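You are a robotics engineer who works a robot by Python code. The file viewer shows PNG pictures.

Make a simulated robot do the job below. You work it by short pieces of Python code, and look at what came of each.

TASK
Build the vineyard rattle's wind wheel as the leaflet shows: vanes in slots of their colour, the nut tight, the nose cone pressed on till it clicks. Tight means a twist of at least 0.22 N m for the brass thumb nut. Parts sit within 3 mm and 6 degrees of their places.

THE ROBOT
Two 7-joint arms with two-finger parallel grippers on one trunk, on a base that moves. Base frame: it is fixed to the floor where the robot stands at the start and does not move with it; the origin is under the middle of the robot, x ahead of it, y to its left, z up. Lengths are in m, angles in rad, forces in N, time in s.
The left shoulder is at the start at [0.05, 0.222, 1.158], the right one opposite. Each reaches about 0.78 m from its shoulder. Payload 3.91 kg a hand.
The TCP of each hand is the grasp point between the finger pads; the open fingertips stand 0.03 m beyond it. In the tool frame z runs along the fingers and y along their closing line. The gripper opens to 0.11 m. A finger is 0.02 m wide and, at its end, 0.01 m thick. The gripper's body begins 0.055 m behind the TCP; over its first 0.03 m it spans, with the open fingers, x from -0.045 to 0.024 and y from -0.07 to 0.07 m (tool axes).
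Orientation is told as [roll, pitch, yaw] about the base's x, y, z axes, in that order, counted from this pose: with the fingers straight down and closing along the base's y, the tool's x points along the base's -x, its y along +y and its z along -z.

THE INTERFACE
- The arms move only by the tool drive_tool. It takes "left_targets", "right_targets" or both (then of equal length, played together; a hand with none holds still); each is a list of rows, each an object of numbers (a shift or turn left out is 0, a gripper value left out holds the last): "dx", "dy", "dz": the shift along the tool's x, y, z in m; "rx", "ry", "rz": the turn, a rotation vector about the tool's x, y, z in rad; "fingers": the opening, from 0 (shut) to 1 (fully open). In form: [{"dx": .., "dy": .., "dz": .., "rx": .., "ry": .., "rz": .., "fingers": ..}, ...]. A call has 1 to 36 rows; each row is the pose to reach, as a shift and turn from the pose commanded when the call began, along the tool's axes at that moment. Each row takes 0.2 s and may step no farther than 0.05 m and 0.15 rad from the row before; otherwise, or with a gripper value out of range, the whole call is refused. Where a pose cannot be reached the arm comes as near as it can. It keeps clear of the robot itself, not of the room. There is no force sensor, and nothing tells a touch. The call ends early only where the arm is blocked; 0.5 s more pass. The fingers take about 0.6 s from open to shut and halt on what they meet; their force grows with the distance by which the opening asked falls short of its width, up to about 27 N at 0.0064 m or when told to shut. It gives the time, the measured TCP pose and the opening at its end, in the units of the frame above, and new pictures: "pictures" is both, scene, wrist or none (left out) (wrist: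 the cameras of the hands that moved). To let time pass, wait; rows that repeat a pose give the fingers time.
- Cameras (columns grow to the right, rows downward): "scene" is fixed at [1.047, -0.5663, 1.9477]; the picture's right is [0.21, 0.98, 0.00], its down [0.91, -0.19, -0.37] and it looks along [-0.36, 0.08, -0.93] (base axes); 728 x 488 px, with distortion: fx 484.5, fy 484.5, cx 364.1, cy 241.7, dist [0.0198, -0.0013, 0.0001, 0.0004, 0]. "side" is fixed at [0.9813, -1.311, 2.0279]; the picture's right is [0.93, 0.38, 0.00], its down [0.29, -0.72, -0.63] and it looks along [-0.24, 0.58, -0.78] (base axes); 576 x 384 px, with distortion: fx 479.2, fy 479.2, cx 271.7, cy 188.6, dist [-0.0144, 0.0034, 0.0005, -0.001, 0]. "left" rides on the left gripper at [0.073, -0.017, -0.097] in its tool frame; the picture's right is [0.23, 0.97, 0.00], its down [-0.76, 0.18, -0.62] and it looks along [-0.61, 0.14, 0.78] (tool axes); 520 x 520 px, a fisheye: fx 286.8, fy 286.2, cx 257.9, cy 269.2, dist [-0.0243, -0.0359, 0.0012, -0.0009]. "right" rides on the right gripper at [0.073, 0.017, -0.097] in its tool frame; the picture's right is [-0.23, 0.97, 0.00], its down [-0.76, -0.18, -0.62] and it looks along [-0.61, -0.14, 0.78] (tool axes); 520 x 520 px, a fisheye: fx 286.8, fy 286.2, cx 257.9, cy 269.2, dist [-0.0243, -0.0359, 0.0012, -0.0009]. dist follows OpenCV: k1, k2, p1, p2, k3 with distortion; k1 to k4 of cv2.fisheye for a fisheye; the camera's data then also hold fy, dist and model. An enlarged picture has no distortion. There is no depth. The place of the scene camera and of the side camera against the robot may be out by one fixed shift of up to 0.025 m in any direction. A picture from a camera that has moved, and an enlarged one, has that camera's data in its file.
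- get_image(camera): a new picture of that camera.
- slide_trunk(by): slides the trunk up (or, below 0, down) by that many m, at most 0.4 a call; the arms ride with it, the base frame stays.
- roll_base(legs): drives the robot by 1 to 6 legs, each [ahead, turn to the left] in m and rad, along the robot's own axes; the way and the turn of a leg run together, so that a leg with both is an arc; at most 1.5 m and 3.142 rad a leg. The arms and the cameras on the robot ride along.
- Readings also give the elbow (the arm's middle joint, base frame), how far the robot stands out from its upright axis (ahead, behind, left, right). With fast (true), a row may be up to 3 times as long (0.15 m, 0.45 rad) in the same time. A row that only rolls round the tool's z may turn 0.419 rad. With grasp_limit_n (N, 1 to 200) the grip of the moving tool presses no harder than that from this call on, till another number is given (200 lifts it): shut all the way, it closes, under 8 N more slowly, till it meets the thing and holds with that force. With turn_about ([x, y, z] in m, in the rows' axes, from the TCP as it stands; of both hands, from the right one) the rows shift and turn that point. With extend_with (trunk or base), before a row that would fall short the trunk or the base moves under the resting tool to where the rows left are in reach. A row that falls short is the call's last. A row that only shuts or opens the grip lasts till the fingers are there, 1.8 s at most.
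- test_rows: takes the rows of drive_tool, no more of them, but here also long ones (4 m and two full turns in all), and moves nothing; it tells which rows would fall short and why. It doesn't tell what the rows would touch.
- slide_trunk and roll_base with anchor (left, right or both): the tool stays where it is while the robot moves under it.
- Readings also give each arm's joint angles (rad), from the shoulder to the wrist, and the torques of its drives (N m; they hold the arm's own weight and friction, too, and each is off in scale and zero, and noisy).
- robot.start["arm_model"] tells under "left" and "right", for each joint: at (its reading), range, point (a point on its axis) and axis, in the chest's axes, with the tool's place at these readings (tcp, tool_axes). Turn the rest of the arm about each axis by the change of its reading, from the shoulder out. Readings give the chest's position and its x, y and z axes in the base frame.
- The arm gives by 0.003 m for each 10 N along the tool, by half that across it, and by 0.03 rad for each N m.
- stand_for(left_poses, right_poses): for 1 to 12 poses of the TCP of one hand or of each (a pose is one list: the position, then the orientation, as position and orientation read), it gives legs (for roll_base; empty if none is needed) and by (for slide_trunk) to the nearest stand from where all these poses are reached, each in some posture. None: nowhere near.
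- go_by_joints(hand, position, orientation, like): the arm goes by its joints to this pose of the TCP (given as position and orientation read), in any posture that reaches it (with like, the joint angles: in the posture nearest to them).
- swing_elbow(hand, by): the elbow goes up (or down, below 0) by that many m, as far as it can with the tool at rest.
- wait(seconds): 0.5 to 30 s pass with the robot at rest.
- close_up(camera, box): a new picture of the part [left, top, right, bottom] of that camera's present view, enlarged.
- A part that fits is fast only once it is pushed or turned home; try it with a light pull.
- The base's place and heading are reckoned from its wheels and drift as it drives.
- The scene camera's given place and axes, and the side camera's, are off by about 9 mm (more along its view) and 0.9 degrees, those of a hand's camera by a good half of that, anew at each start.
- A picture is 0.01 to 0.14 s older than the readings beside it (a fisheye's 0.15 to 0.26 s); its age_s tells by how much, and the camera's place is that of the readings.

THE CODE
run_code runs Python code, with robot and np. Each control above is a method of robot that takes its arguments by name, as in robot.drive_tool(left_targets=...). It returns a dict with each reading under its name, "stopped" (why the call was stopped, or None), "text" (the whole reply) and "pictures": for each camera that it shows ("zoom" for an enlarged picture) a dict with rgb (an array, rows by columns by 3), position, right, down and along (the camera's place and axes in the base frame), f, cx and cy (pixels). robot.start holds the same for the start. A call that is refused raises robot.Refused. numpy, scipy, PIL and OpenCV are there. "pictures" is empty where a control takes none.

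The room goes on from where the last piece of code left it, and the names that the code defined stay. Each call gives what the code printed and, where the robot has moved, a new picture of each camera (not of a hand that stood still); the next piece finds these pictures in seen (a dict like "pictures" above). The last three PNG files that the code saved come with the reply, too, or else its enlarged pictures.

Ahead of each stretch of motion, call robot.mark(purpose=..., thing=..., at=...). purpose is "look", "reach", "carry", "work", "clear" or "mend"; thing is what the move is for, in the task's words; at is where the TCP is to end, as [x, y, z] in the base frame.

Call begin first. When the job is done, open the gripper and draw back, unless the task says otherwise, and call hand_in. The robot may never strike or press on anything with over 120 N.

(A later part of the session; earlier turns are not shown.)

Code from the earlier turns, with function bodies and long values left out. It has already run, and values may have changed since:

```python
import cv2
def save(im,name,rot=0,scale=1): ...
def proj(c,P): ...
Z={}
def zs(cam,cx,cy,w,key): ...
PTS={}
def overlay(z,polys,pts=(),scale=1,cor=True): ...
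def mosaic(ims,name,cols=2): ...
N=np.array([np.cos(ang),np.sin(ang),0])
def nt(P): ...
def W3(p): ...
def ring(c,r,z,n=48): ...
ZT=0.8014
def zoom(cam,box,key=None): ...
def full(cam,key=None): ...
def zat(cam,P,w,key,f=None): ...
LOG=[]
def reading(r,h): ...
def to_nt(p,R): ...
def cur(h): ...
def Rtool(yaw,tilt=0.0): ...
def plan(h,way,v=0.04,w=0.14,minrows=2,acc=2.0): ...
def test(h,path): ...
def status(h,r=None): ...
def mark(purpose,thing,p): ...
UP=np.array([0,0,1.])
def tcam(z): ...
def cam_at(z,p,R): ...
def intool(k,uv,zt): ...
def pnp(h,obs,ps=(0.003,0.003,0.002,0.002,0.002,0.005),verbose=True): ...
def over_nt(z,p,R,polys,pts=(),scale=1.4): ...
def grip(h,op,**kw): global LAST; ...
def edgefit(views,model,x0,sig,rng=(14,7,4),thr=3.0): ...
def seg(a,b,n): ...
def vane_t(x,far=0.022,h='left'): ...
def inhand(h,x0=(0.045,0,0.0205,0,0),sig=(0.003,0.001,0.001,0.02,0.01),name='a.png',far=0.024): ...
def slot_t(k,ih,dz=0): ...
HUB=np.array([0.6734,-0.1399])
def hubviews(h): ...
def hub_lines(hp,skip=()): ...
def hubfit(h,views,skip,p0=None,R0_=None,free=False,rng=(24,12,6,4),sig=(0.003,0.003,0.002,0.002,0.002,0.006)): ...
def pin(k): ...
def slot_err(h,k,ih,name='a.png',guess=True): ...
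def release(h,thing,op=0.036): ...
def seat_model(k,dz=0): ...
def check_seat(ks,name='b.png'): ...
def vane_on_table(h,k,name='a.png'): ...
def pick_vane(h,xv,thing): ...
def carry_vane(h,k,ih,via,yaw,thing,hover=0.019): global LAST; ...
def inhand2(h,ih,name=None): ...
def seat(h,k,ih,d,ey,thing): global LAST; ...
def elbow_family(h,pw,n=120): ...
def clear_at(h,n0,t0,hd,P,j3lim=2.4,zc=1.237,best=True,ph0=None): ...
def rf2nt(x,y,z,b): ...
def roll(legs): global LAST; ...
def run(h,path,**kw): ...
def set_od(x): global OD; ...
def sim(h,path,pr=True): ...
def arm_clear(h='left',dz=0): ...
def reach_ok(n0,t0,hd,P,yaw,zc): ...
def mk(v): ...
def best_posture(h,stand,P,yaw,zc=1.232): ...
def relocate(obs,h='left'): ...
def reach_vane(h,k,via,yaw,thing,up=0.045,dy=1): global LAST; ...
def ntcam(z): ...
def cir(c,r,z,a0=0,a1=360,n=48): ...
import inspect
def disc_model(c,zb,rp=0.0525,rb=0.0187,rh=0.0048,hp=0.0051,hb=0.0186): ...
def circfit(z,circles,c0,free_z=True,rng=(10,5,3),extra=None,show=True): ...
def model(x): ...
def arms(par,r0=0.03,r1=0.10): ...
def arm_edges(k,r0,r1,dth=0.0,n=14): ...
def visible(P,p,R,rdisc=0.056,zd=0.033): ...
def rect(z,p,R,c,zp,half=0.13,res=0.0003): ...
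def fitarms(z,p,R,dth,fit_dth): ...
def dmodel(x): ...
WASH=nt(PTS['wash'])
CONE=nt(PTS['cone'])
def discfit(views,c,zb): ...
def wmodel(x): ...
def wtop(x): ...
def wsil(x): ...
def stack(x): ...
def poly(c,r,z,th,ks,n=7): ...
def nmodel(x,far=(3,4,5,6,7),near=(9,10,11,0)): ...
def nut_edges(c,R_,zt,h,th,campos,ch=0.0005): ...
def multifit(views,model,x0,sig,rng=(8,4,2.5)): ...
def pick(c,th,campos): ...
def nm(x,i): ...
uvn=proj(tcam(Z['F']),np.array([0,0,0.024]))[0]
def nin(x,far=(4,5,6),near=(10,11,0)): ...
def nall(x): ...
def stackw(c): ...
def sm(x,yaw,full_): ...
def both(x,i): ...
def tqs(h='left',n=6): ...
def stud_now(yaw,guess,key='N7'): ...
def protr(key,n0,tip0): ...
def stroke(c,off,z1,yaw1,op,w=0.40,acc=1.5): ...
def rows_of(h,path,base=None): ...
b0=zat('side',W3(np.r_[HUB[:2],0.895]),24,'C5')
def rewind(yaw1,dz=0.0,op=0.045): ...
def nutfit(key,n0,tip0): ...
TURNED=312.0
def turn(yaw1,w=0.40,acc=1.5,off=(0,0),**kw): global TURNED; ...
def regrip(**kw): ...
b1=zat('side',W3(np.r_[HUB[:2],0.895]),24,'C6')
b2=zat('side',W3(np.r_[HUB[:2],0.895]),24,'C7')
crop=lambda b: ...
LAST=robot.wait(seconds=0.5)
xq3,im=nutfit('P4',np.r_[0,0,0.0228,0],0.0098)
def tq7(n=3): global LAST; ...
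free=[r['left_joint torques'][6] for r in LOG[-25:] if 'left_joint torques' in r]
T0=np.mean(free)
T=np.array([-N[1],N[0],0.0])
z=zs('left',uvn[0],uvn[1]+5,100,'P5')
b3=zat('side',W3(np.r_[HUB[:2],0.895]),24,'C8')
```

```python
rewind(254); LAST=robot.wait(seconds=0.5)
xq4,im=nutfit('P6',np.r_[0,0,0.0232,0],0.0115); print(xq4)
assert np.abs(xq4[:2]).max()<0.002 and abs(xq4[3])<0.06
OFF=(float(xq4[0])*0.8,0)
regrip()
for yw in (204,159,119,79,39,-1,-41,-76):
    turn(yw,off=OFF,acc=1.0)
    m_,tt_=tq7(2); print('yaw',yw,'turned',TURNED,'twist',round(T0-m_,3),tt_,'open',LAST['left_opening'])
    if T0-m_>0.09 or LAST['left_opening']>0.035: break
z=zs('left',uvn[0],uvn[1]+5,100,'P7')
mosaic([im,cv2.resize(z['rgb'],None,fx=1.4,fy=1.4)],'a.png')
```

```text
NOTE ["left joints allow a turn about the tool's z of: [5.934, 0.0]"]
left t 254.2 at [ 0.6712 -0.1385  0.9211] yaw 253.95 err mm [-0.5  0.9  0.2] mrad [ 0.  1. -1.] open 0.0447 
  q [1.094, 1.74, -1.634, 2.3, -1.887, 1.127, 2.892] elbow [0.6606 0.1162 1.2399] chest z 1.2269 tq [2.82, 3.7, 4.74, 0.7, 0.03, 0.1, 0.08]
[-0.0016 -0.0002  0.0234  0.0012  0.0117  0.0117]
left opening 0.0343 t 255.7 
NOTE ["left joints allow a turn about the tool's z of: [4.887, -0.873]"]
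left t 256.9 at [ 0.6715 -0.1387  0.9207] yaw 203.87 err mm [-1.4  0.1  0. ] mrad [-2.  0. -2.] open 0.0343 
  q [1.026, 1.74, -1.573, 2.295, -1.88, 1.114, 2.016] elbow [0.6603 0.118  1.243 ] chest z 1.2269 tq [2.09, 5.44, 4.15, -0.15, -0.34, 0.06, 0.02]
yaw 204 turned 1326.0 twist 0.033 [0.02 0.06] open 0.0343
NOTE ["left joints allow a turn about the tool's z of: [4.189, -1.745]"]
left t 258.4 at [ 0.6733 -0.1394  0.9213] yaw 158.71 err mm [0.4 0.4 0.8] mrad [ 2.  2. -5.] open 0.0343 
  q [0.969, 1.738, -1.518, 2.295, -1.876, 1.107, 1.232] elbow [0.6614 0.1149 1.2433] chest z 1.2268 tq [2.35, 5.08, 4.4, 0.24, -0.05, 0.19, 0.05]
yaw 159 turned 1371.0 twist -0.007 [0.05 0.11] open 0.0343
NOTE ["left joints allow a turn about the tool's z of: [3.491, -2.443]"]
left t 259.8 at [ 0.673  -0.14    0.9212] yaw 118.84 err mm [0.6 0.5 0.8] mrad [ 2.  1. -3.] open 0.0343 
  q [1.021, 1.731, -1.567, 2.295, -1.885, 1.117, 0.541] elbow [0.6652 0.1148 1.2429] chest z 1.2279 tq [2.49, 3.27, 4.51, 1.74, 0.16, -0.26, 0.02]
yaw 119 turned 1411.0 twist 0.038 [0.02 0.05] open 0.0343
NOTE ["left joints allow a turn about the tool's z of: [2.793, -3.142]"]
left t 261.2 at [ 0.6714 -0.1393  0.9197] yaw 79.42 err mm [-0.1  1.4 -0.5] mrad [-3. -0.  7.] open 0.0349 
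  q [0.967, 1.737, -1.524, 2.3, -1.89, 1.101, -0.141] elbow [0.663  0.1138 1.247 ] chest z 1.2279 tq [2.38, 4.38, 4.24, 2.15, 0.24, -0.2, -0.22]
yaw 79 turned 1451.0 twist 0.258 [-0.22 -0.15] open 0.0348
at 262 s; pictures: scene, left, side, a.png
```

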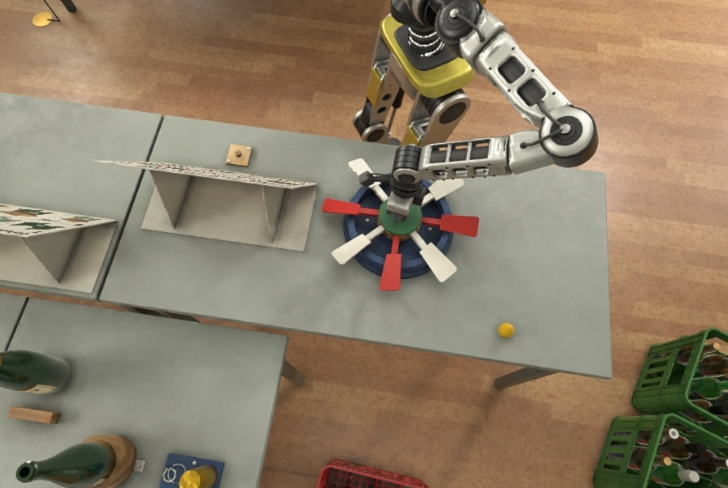

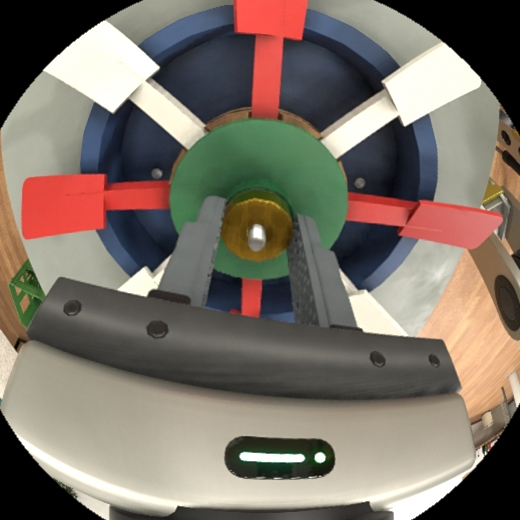

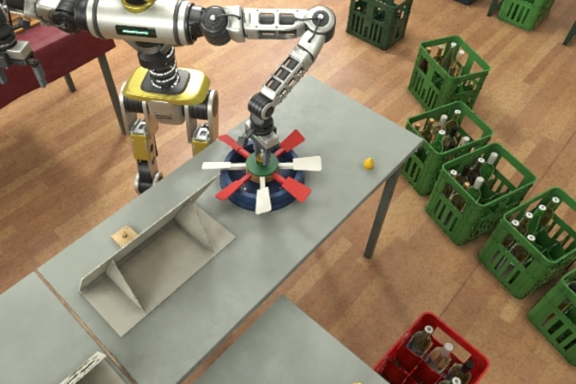

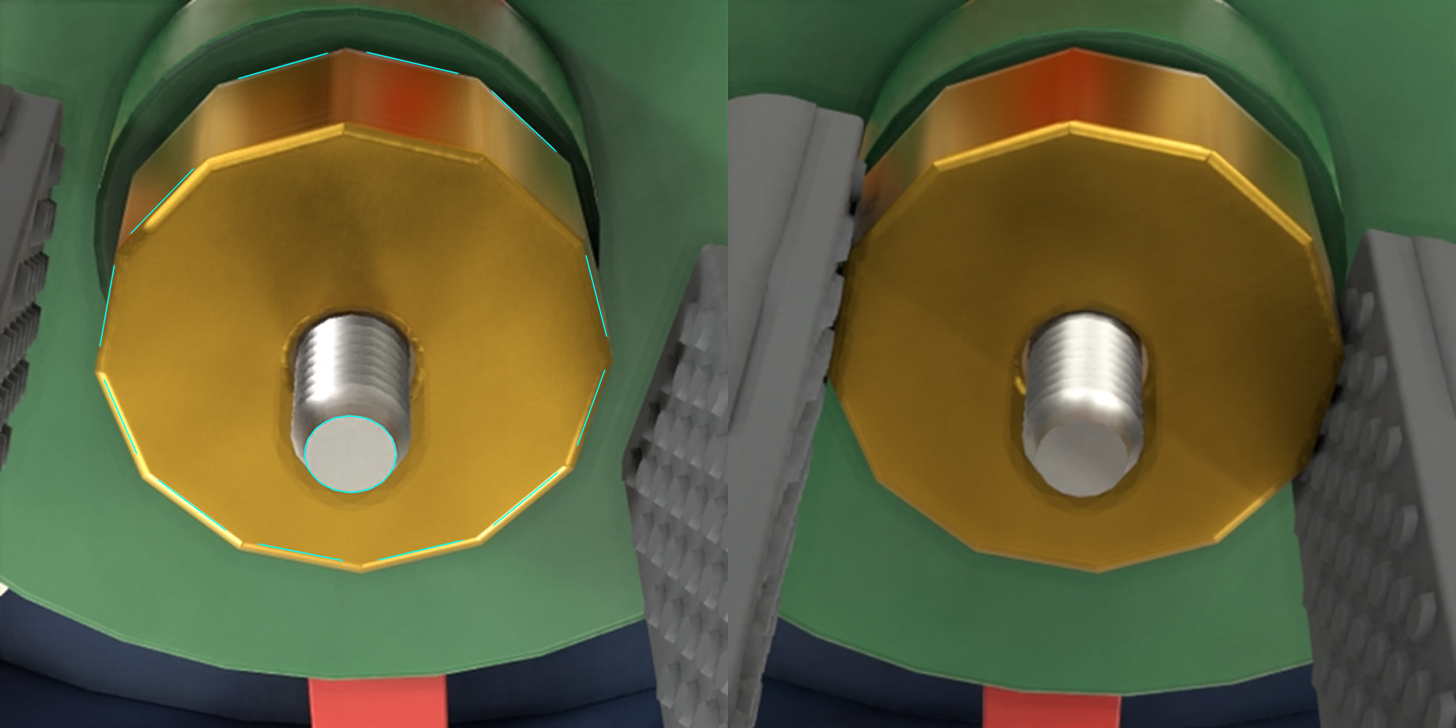

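```python
m_,tt_=tq7(4); print('now',round(T0-m_,3),tt_)
turn(75,off=OFF,acc=1.0,w=0.05,grasp_limit_n=22)
m_,tt_=tq7(5); print('twist',round(T0-m_,3),tt_,'open',LAST['left_opening']); status('left')
z=zs('left',uvn[0],uvn[1]+5,100,'P8'); a=zoom('scene',[325,145,485,295],'C1')
mosaic([cv2.resize(z['rgb'],None,fx=1.4,fy=1.4),cv2.resize(a['rgb'],None,fx=1.4,fy=1.4)],'a.png')
```

```text
now 0.193 [-0.15 -0.14 -0.09 -0.1 ]
NOTE ["left joints allow a turn about the tool's z of: [2.793, -3.142]"]
left t 264.1 at [ 0.6714 -0.1393  0.9197] yaw 75.41 err mm [ 0.   1.3 -0.5] mrad [-1. -2.  7.] open 0.0347 
  q [0.962, 1.735, -1.518, 2.3, -1.89, 1.101, -0.208] elbow [0.663  0.1138 1.247 ] chest z 1.2278 tq [3.01, 3.22, 4.78, 2.11, 0.22, -0.54, -0.25]
twist 0.239 [-0.25 -0.2  -0.17 -0.11 -0.1 ] open 0.0347
left t 266.1 at [ 0.6714 -0.1393  0.9197] yaw 75.12 err mm [ 0.   1.3 -0.5] mrad [-2. -3.  2.] open 0.0347 
  q [0.962, 1.735, -1.518, 2.3, -1.89, 1.101, -0.213] elbow [0.663  0.1138 1.247 ] chest z 1.2279 tq [3.16, 3.37, 4.54, 2.14, 0.28, -0.61, -0.1]
at 266 s; pictures: scene, left, side
```

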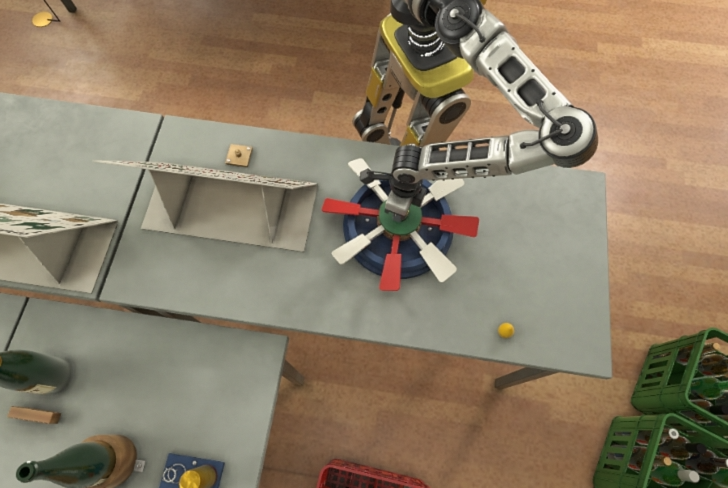

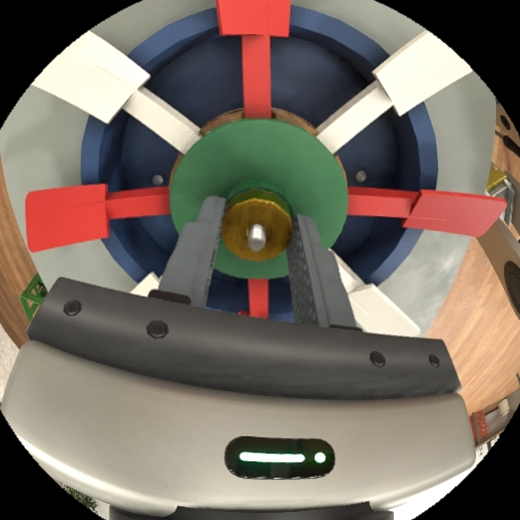

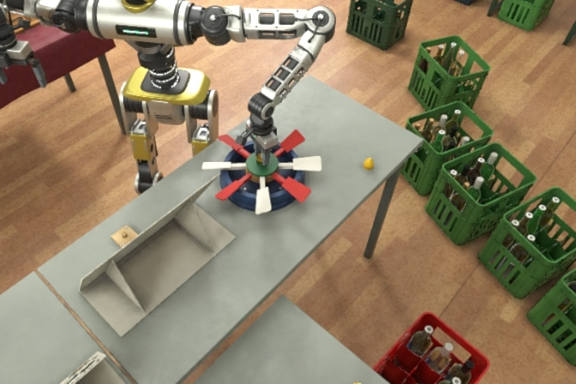

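```python
def nutang(key,n0):
    v=tcam(Z[key]); md=lambda x,i: poly(x[:2],0.0181,x[2]+0.0005,x[3],[3,4,5,6,7])+poly(x[:2],0.0181,x[2]+0.0115,x[3],[10,11,0,9])
    x=multifit([v],md,n0,[0.002,0.002,0.001,0.08],rng=(8,4,2.5)); return x,overlay(v,md(x,0),scale=1.2,cor=False)
ims=[]
for k in ('P5','P7','P8'):
    x,im=nutang(k,[-0.0015,0,0.0232,0.0 if k=='P5' else -0.03]); print(k,x,np.degrees(x[3])); ims.append(im)
mosaic(ims,'a.png',cols=3)
```

```text
P5 [-0.0002 -0.      0.0222 -0.0022] -0.12668908204377424
P7 [-0.0004 -0.0001  0.0208 -0.0209] -1.199460063295068
P8 [-0.0004 -0.0001  0.0208 -0.0196] -1.123297054629369
at 266 s; pictures: a.png
```

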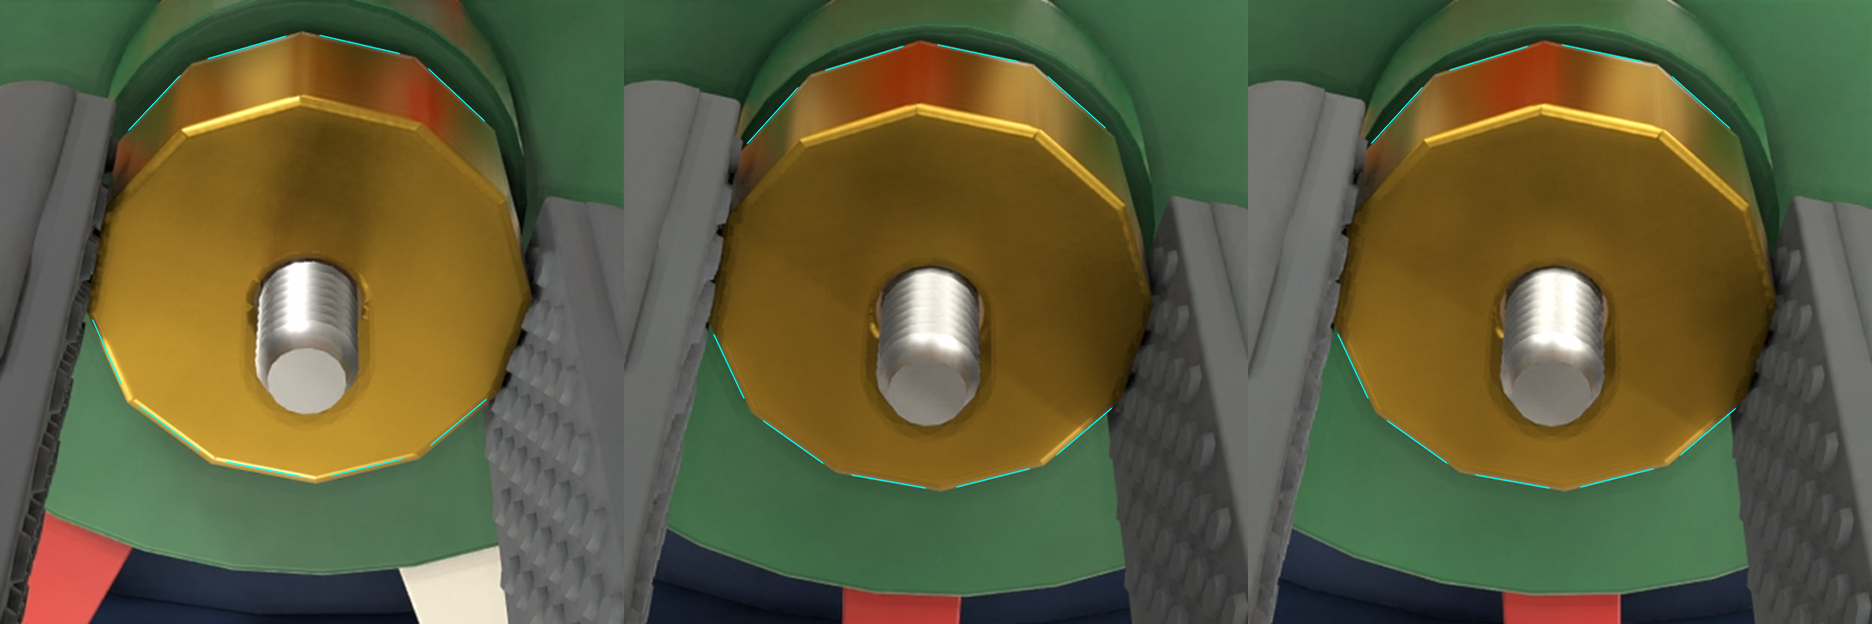

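```python
turn(68,off=OFF,acc=1.0,w=0.06)
m_,tt_=tq7(3); print('twist',np.round(T0-tt_,2),'open',LAST['left_opening']); status('left')
z=zs('left',uvn[0],uvn[1]+5,100,'P9'); x,im=nutang('P9',[-0.0004,0,0.0208,-0.025]); print(np.degrees(x[3]))
check_seat(list(range(8)))
```

```text
NOTE ["left joints allow a turn about the tool's z of: [2.618, -3.316]"]
left t 267.2 at [ 0.6715 -0.1393  0.9197] yaw 68.53 err mm [ 0.3  1.3 -0.5] mrad [-1. -1.  9.] open 0.0347 
  q [0.953, 1.733, -1.51, 2.3, -1.892, 1.101, -0.326] elbow [0.6642 0.1121 1.2481] chest z 1.2279 tq [3.07, 3.83, 5.0, 2.26, 0.11, -0.63, -0.34]
twist [0.41 0.32 0.28] open 0.0347
left t 268.2 at [ 0.6715 -0.1393  0.9197] yaw 68.36 err mm [ 0.3  1.3 -0.5] mrad [-3. -3.  6.] open 0.0347 
  q [0.951, 1.733, -1.51, 2.3, -1.892, 1.103, -0.33] elbow [0.6642 0.1121 1.2481] chest z 1.2279 tq [3.18, 3.57, 4.61, 2.15, 0.22, -0.63, -0.21]
-1.2686393474144018
at 268 s; pictures: scene, left, side, b.png
```

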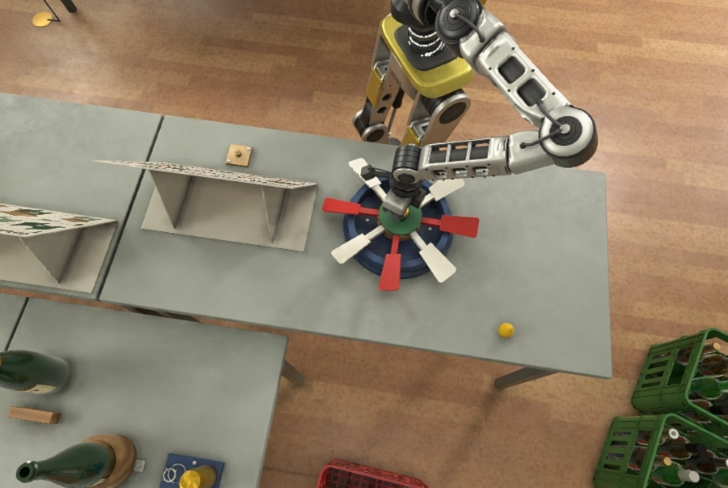

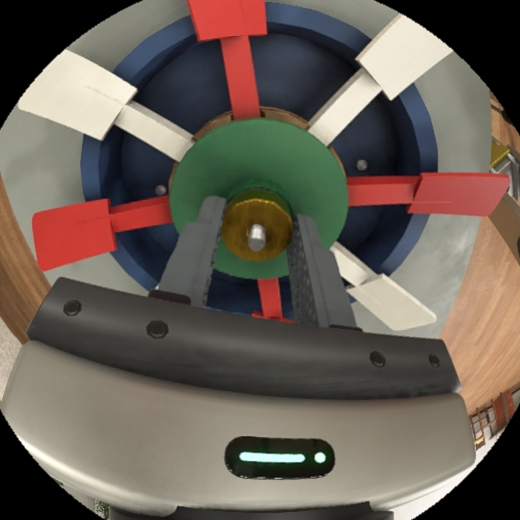

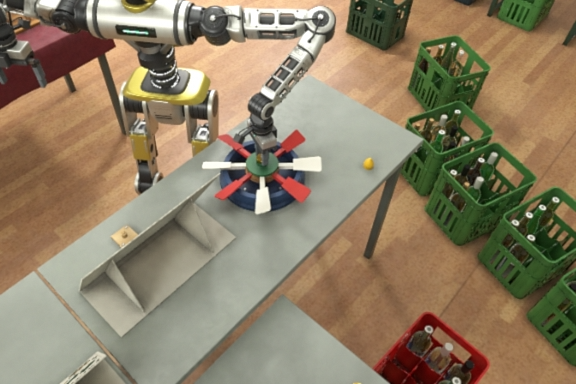

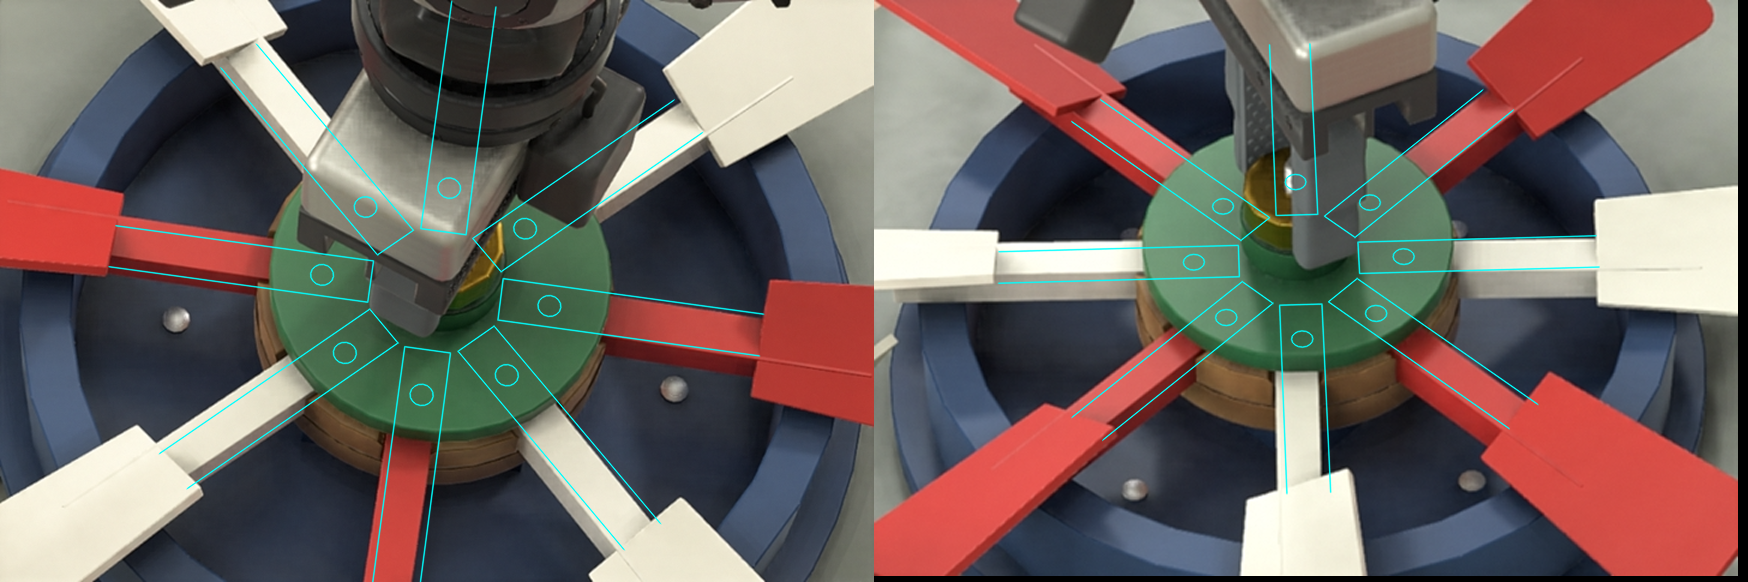

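```python
release('left','brass thumb nut',op=0.048)
a=zat('scene',W3(CONE-UP*0.018),36,'K1'); b=zat('side',W3(CONE-UP*0.018),30,'K2')
M=[ring(CONE,0.017,ZT),ring(CONE,0.017,ZT+0.012),ring(CONE,0.002,CONE[2])]
mosaic([cv2.resize(a['rgb'],None,fx=1.2,fy=1.2,interpolation=cv2.INTER_CUBIC),cv2.resize(b['rgb'],None,fx=1.5,fy=1.5,interpolation=cv2.INTER_CUBIC),overlay(a,M,scale=1.2),overlay(b,M,scale=1.5)],'a.png')
c=zoom('right',[435,200,520,290]); save(np.rot90(c['rgb'],2),'b.png',scale=2)
```

```text
left opening 0.0481 t 268.7
at 269 s; pictures: scene, left, side, a.png, b.png
```

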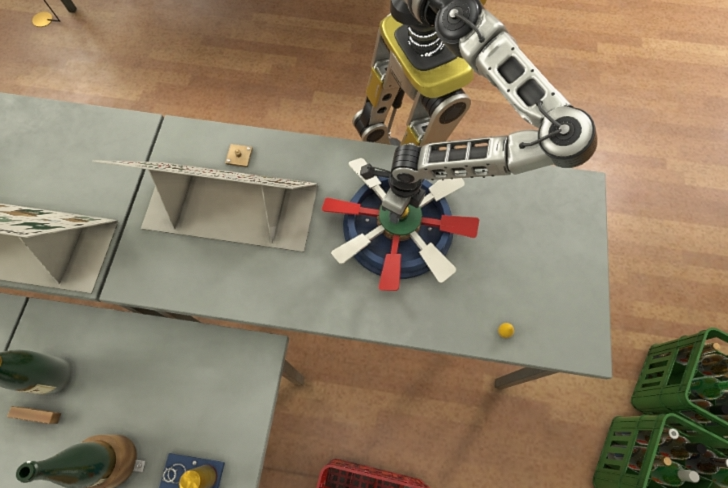

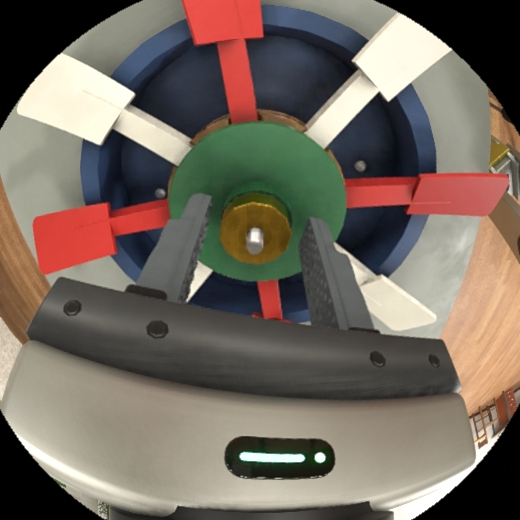

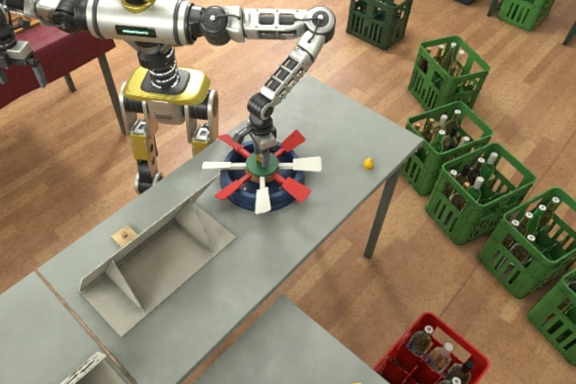

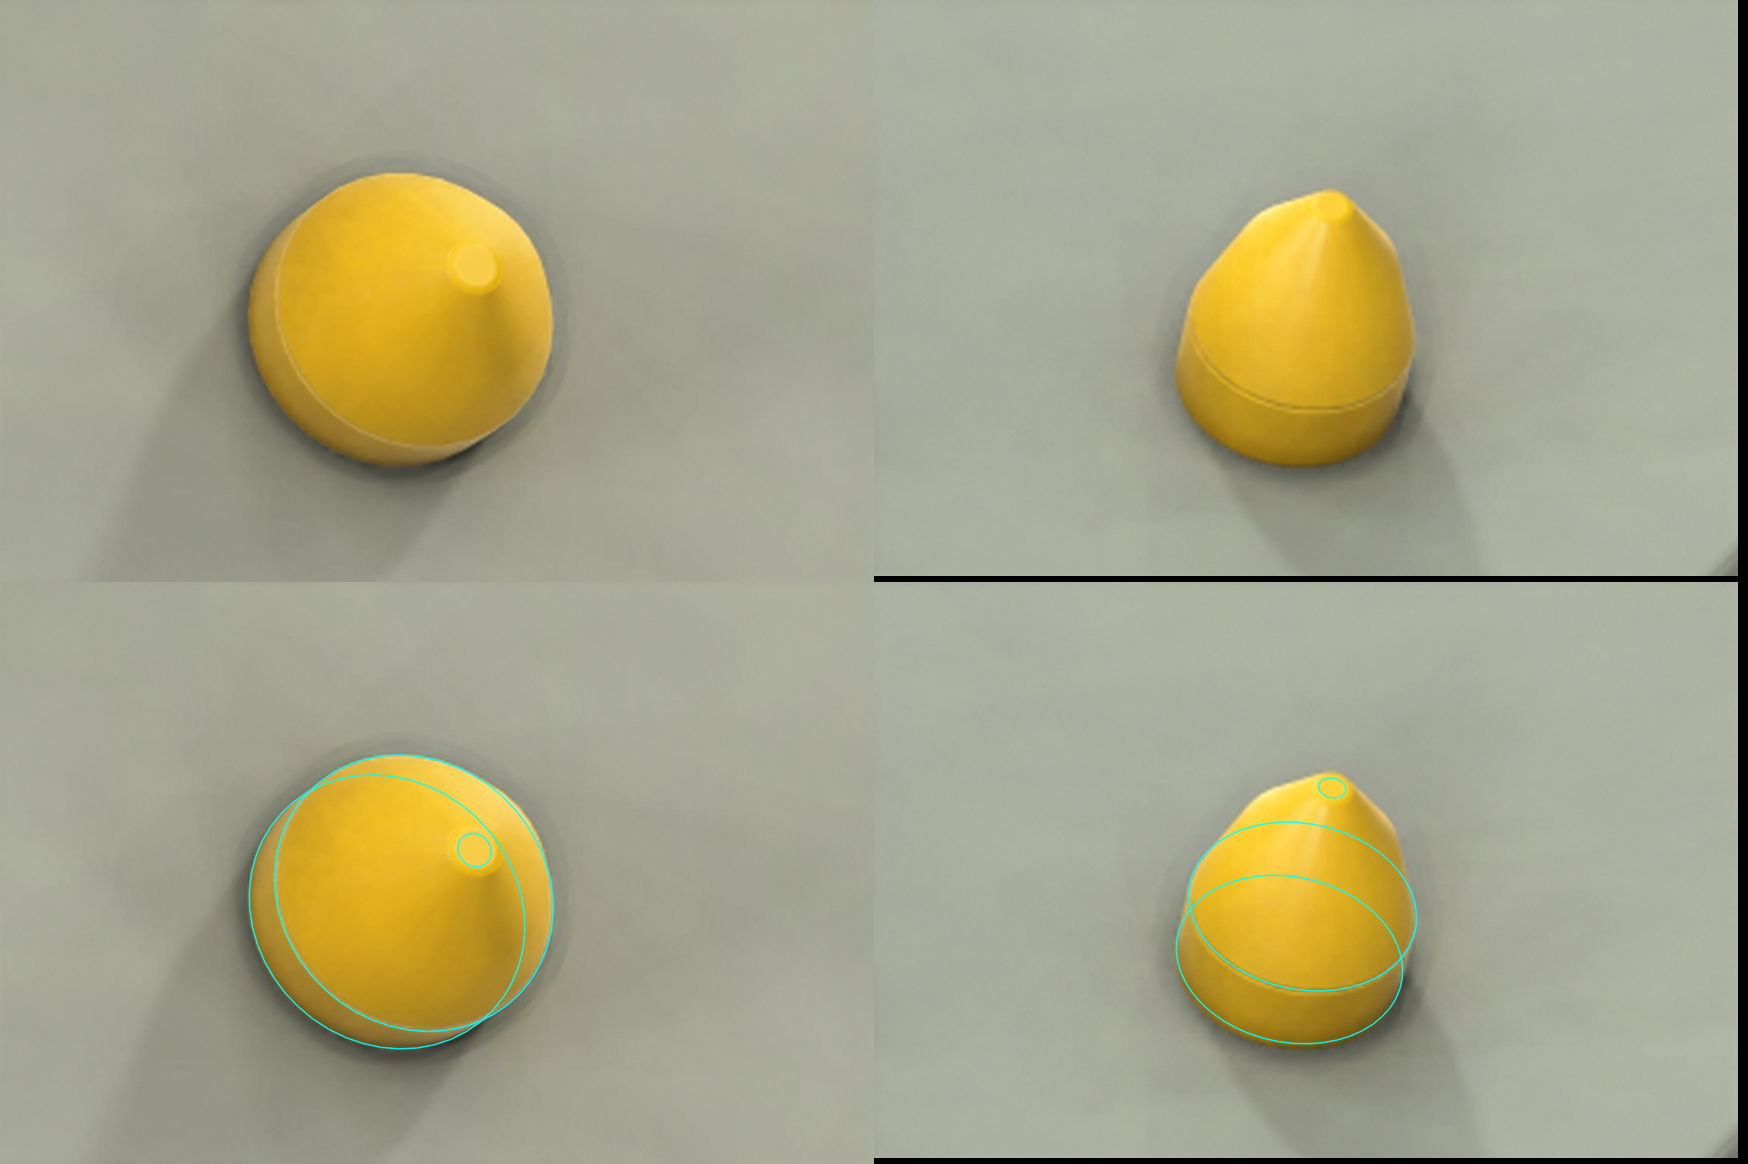

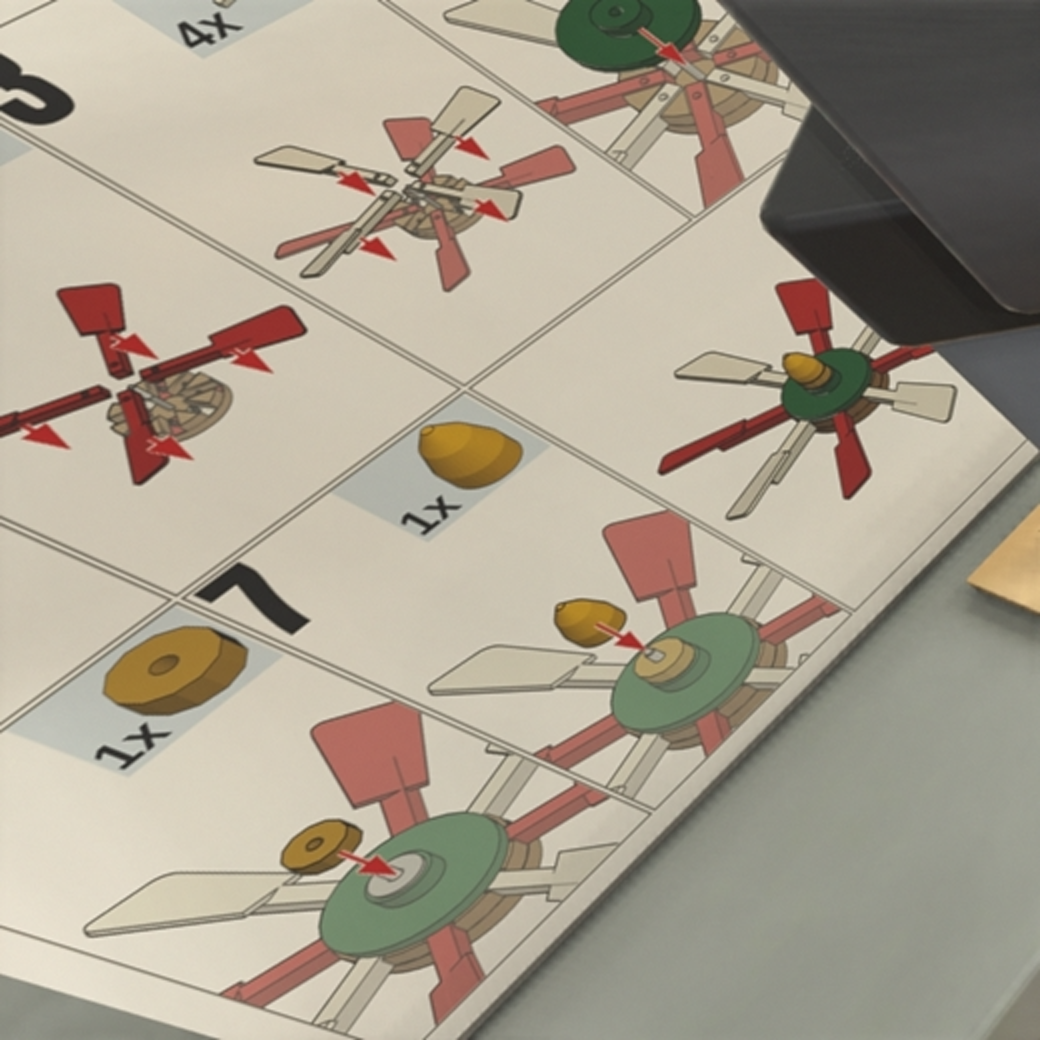

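```python
LAST=robot.wait(seconds=0.5)
zr=zs('left',uvn[0],uvn[1]+5,110,'Q0'); zr2=zs('left',255,190,240,'Q1')
xr0,im=nutfit('Q2',np.r_[-0.0015,-0.001,0.0215,-0.02],0.0122); REF2=(cur('left')[0].copy(),xr0.copy()); print(REF2)
p0,y0=cur('left')
way=[(p0+UP*0.035,68,0.048),(np.array([0.77,-0.02,0.962]),None,None),(np.array([CONE[0]-0.012,CONE[1]-0.015,0.93]),None,0.052),(np.array([CONE[0]-0.001,CONE[1],0.885]),68,0.052)]
path=plan('left',way); test('left',path); sim('left',path)
path2=plan('left',way+[(np.array([CONE[0]-0.001,CONE[1],0.835]),68,0.052)]); test('left',path2)
save(im,'b.png')
```

```text
(array([ 0.6712, -0.1406,  0.9202]), array([-0.0027, -0.0004,  0.0217, -0.0293,  0.0113,  0.0124]))
13 rows; every row is in reach
[ 0.6712 -0.1406  0.9303] 68 [ 0.97  1.75 -1.49  2.32 -1.86  1.13 -0.35] e 0.000 elbow [0.66 0.12 1.25] clear arm 0.239 hand 0.147
[ 0.7239 -0.0764  0.9612] 68 [ 1.03  1.98 -1.49  2.2  -1.65  1.11 -0.74] e 0.000 elbow [0.62 0.16 1.28] clear arm 0.301 hand 0.204
[0.7988 0.0152 0.9601] 68 [ 1.06  2.05 -1.57  1.85 -1.46  1.07 -1.22] e 0.000 elbow [0.6  0.17 1.29] clear arm 0.394 hand 0.298
[0.8723 0.1057 0.9415] 68 [ 1.1   1.94 -1.7   1.33 -1.24  1.07 -1.68] e 0.000 elbow [0.62 0.16 1.26] clear arm 0.494 hand 0.404
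[0.8995 0.1414 0.885 ] 68 [ 1.12  1.73 -1.98  0.97 -0.94  0.95 -1.97] e 0.000 elbow [0.66 0.12 1.23] clear arm 0.505 hand 0.453
min clear [0.2393 0.1474]
15 rows; every row is in reach
at 269 s; pictures: scene, side, b.png
```

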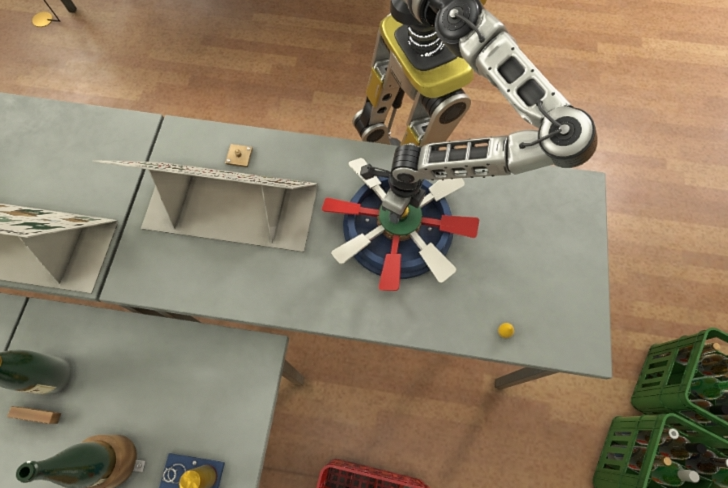

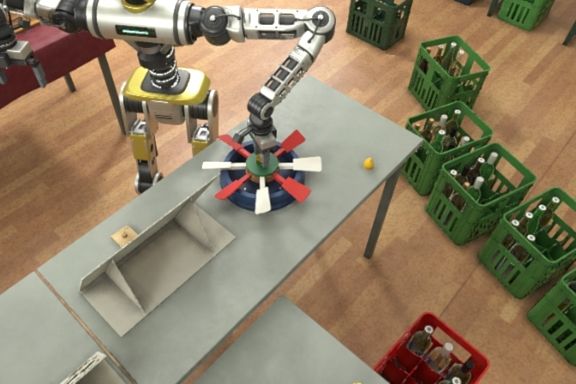

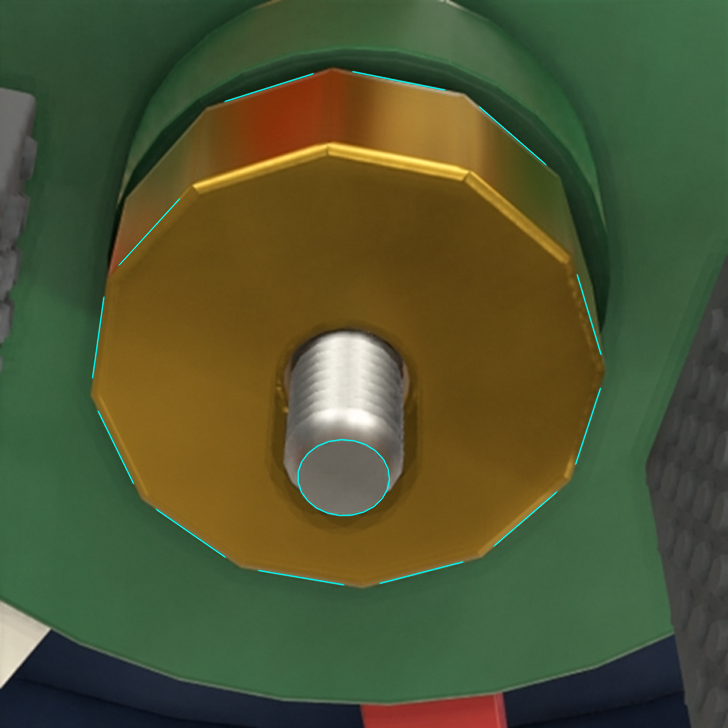

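```python
mark('reach','nose cone',[CONE[0],CONE[1],0.835])
run('left',path,grasp_limit_n=200); LAST=robot.wait(seconds=0.5); status('left')
pr,Rr=to_nt(*reading(LAST,'left'))
z=full('left','F'); c0=Rr.T@(np.r_[CONE[:2],ZT]-pr); print(c0); uvc=proj(tcam(z),c0-[0,0,0.018])[0]
z2=zs('left',uvc[0],uvc[1],100,'K3')
def cmodel(x,i=0): return [cir(x[:2],0.017,x[2]-0.0004,-75,50,n=30),cir(x[:2],0.0168,x[2]-0.012,-75,50,n=30),cir(x[:2],0.0025,x[2]-x[3],n=20)]
xc=multifit([tcam(z2)],cmodel,np.r_[c0,0.0388],[0.004,0.004,0.003,0.0005],rng=(20,10,5,3)); print(xc)
mosaic([overlay(tcam(z2),cmodel(xc),scale=1.6,cor=False),cv2.resize(z2['rgb'],None,fx=1.6,fy=1.6)],'a.png')
```

```text
NOTE ["left joints allow a turn about the tool's z of: [1.047, -5.061]"]
left t 272.4 at [0.8984 0.141  0.8826] yaw 67.73 err mm [-1.1 -0.4 -2.4] mrad [-2. -5. -5.] open 0.0512 
  q [1.208, 1.74, -2.056, 0.976, -0.955, 0.942, -1.972] elbow [0.6548 0.123  1.2318] chest z 1.2292 tq [0.39, 5.77, 3.8, -2.86, -0.08, -0.01, 0.14]
left t 272.9 at [0.8983 0.141  0.8827] yaw 67.73 err mm [-1.2 -0.5 -2.3] mrad [-2. -5. -5.] open 0.0512 
  q [1.208, 1.74, -2.054, 0.977, -0.956, 0.944, -1.97] elbow [0.6548 0.123  1.2318] chest z 1.2292 tq [0.45, 6.09, 3.5, -3.03, 0.0, 0.03, 0.07]
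[-0.0013 -0.0015  0.0813]
[-0.001  -0.0022  0.0848  0.0388]
at 273 s; pictures: scene, left, side, a.png
```

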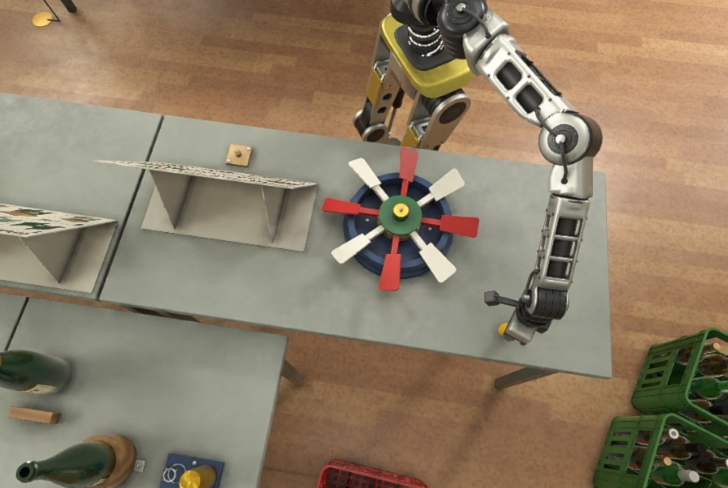

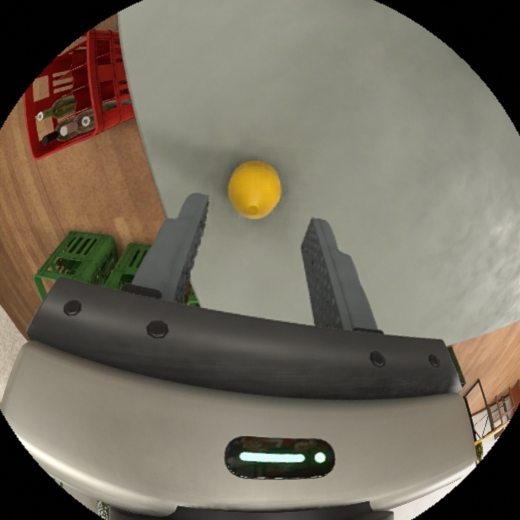

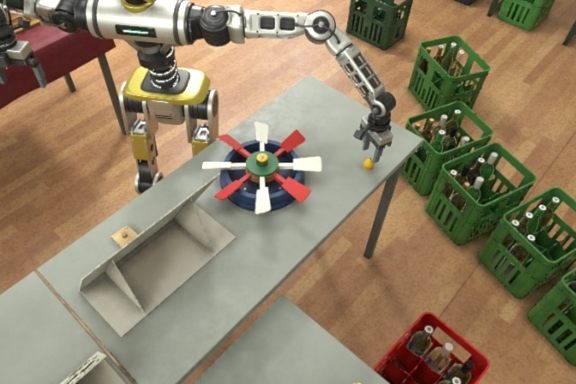

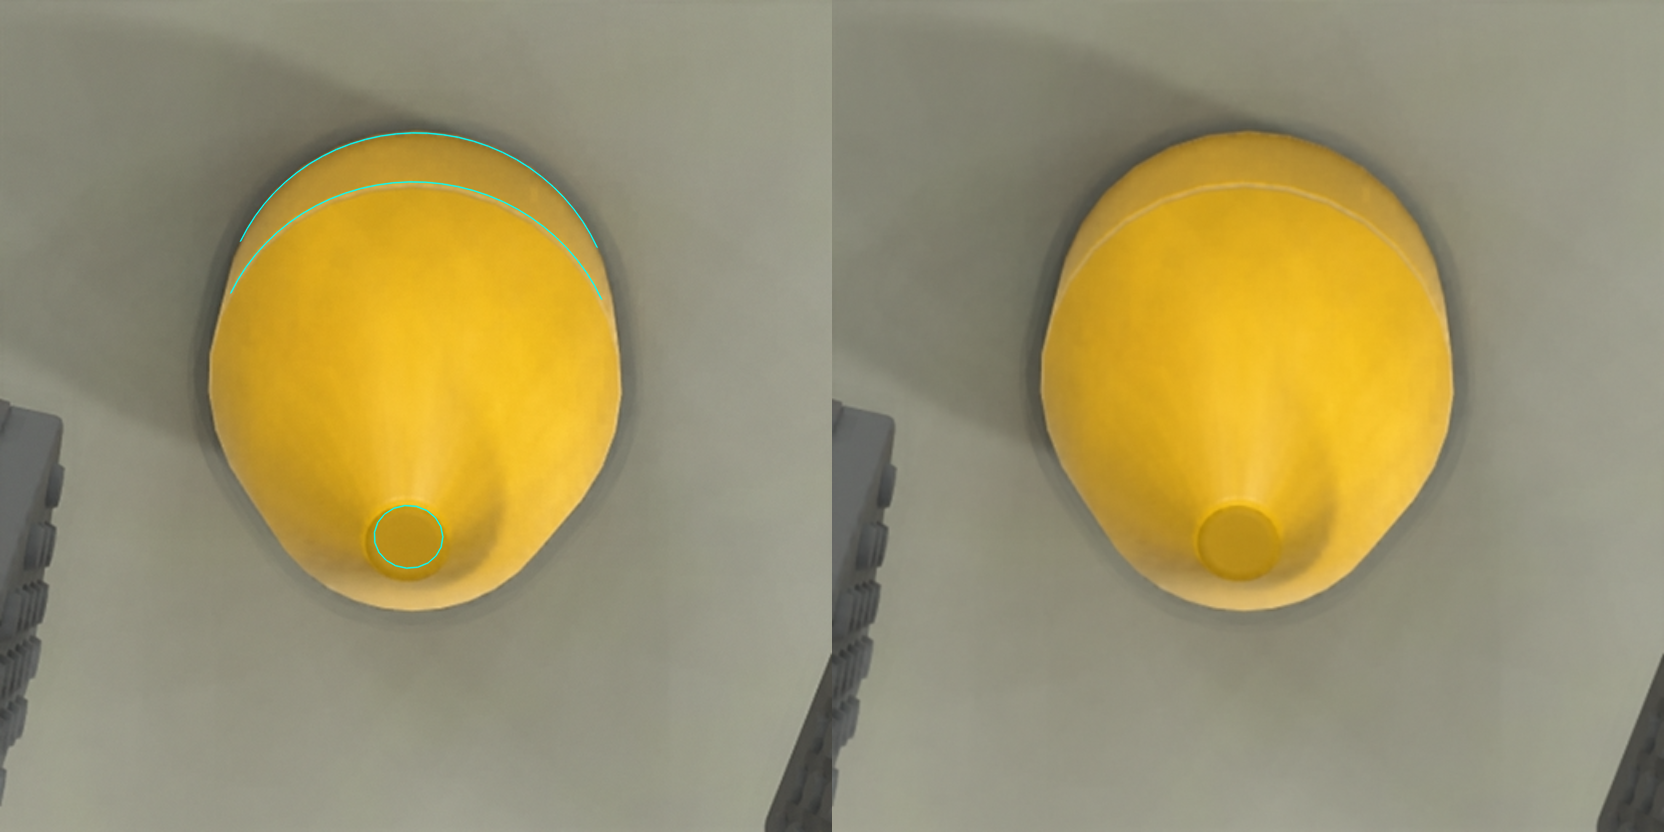

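```python
a0=zat('scene',W3(np.r_[HUB[:2],0.905]),36,'U1'); b0=zat('side',W3(np.r_[HUB[:2],0.905]),30,'U2')
pc,_=cur('left'); R68=Rtool(np.radians(68))
path=plan('left',[(pc+R68@np.array([0.0,-0.0018,0.0503]),68,0.046)],v=0.02,minrows=4)
run('left',path); LAST=robot.wait(seconds=0.5); status('left')
uvc=proj(tcam(Z['F']),np.array([0,0,0.016]))[0]
z2=zs('left',uvc[0],uvc[1],130,'K4')
def cmodel(x,i=0): return [cir(x[:2],0.017,x[2]-0.0004,-70,45,n=30),cir(x[:2],0.0167,x[2]-0.012,-70,45,n=30),cir(x[:2],0.003,x[2]-0.039,n=20)]
xc=multifit([tcam(z2)],cmodel,np.r_[0,0,0.034],[0.004,0.004,0.002],rng=(24,10,5,3)); print(xc)
b=zat('side',W3(CONE-UP*0.022),34,'H2')
mosaic([overlay(tcam(z2),cmodel(xc),scale=1.4,cor=False),cv2.resize(b['rgb'],None,fx=1.4,fy=1.4),cv2.resize(a0['rgb'],None,fx=1.1,fy=1.1),cv2.resize(b0['rgb'],None,fx=1.4,fy=1.4)],'a.png')
```

```text
NOTE ["left joints allow a turn about the tool's z of: [0.698, -5.061]"]
left t 274.5 at [0.9012 0.1395 0.8341] yaw 67.73 err mm [-0.  -1.3 -0.6] mrad [-3. -2. -5.] open 0.0457 
  q [1.117, 1.546, -2.313, 0.806, -0.518, 0.822, -2.171] elbow [0.6837 0.0857 1.2061] chest z 1.2292 tq [1.96, 6.47, 2.2, -3.86, -0.09, 0.0, 0.13]
left t 275.0 at [0.9011 0.1393 0.8342] yaw 67.73 err mm [-0.1 -1.5 -0.5] mrad [-3. -2. -5.] open 0.0457 
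  q [1.117, 1.546, -2.311, 0.806, -0.52, 0.824, -2.171] elbow [0.6837 0.0857 1.2061] chest z 1.2292 tq [2.4, 6.96, 1.9, -4.06, 0.0, 0.01, 0.08]
[-0.0007  0.0009  0.0341]
at 275 s; pictures: scene, left, side, a.png
```

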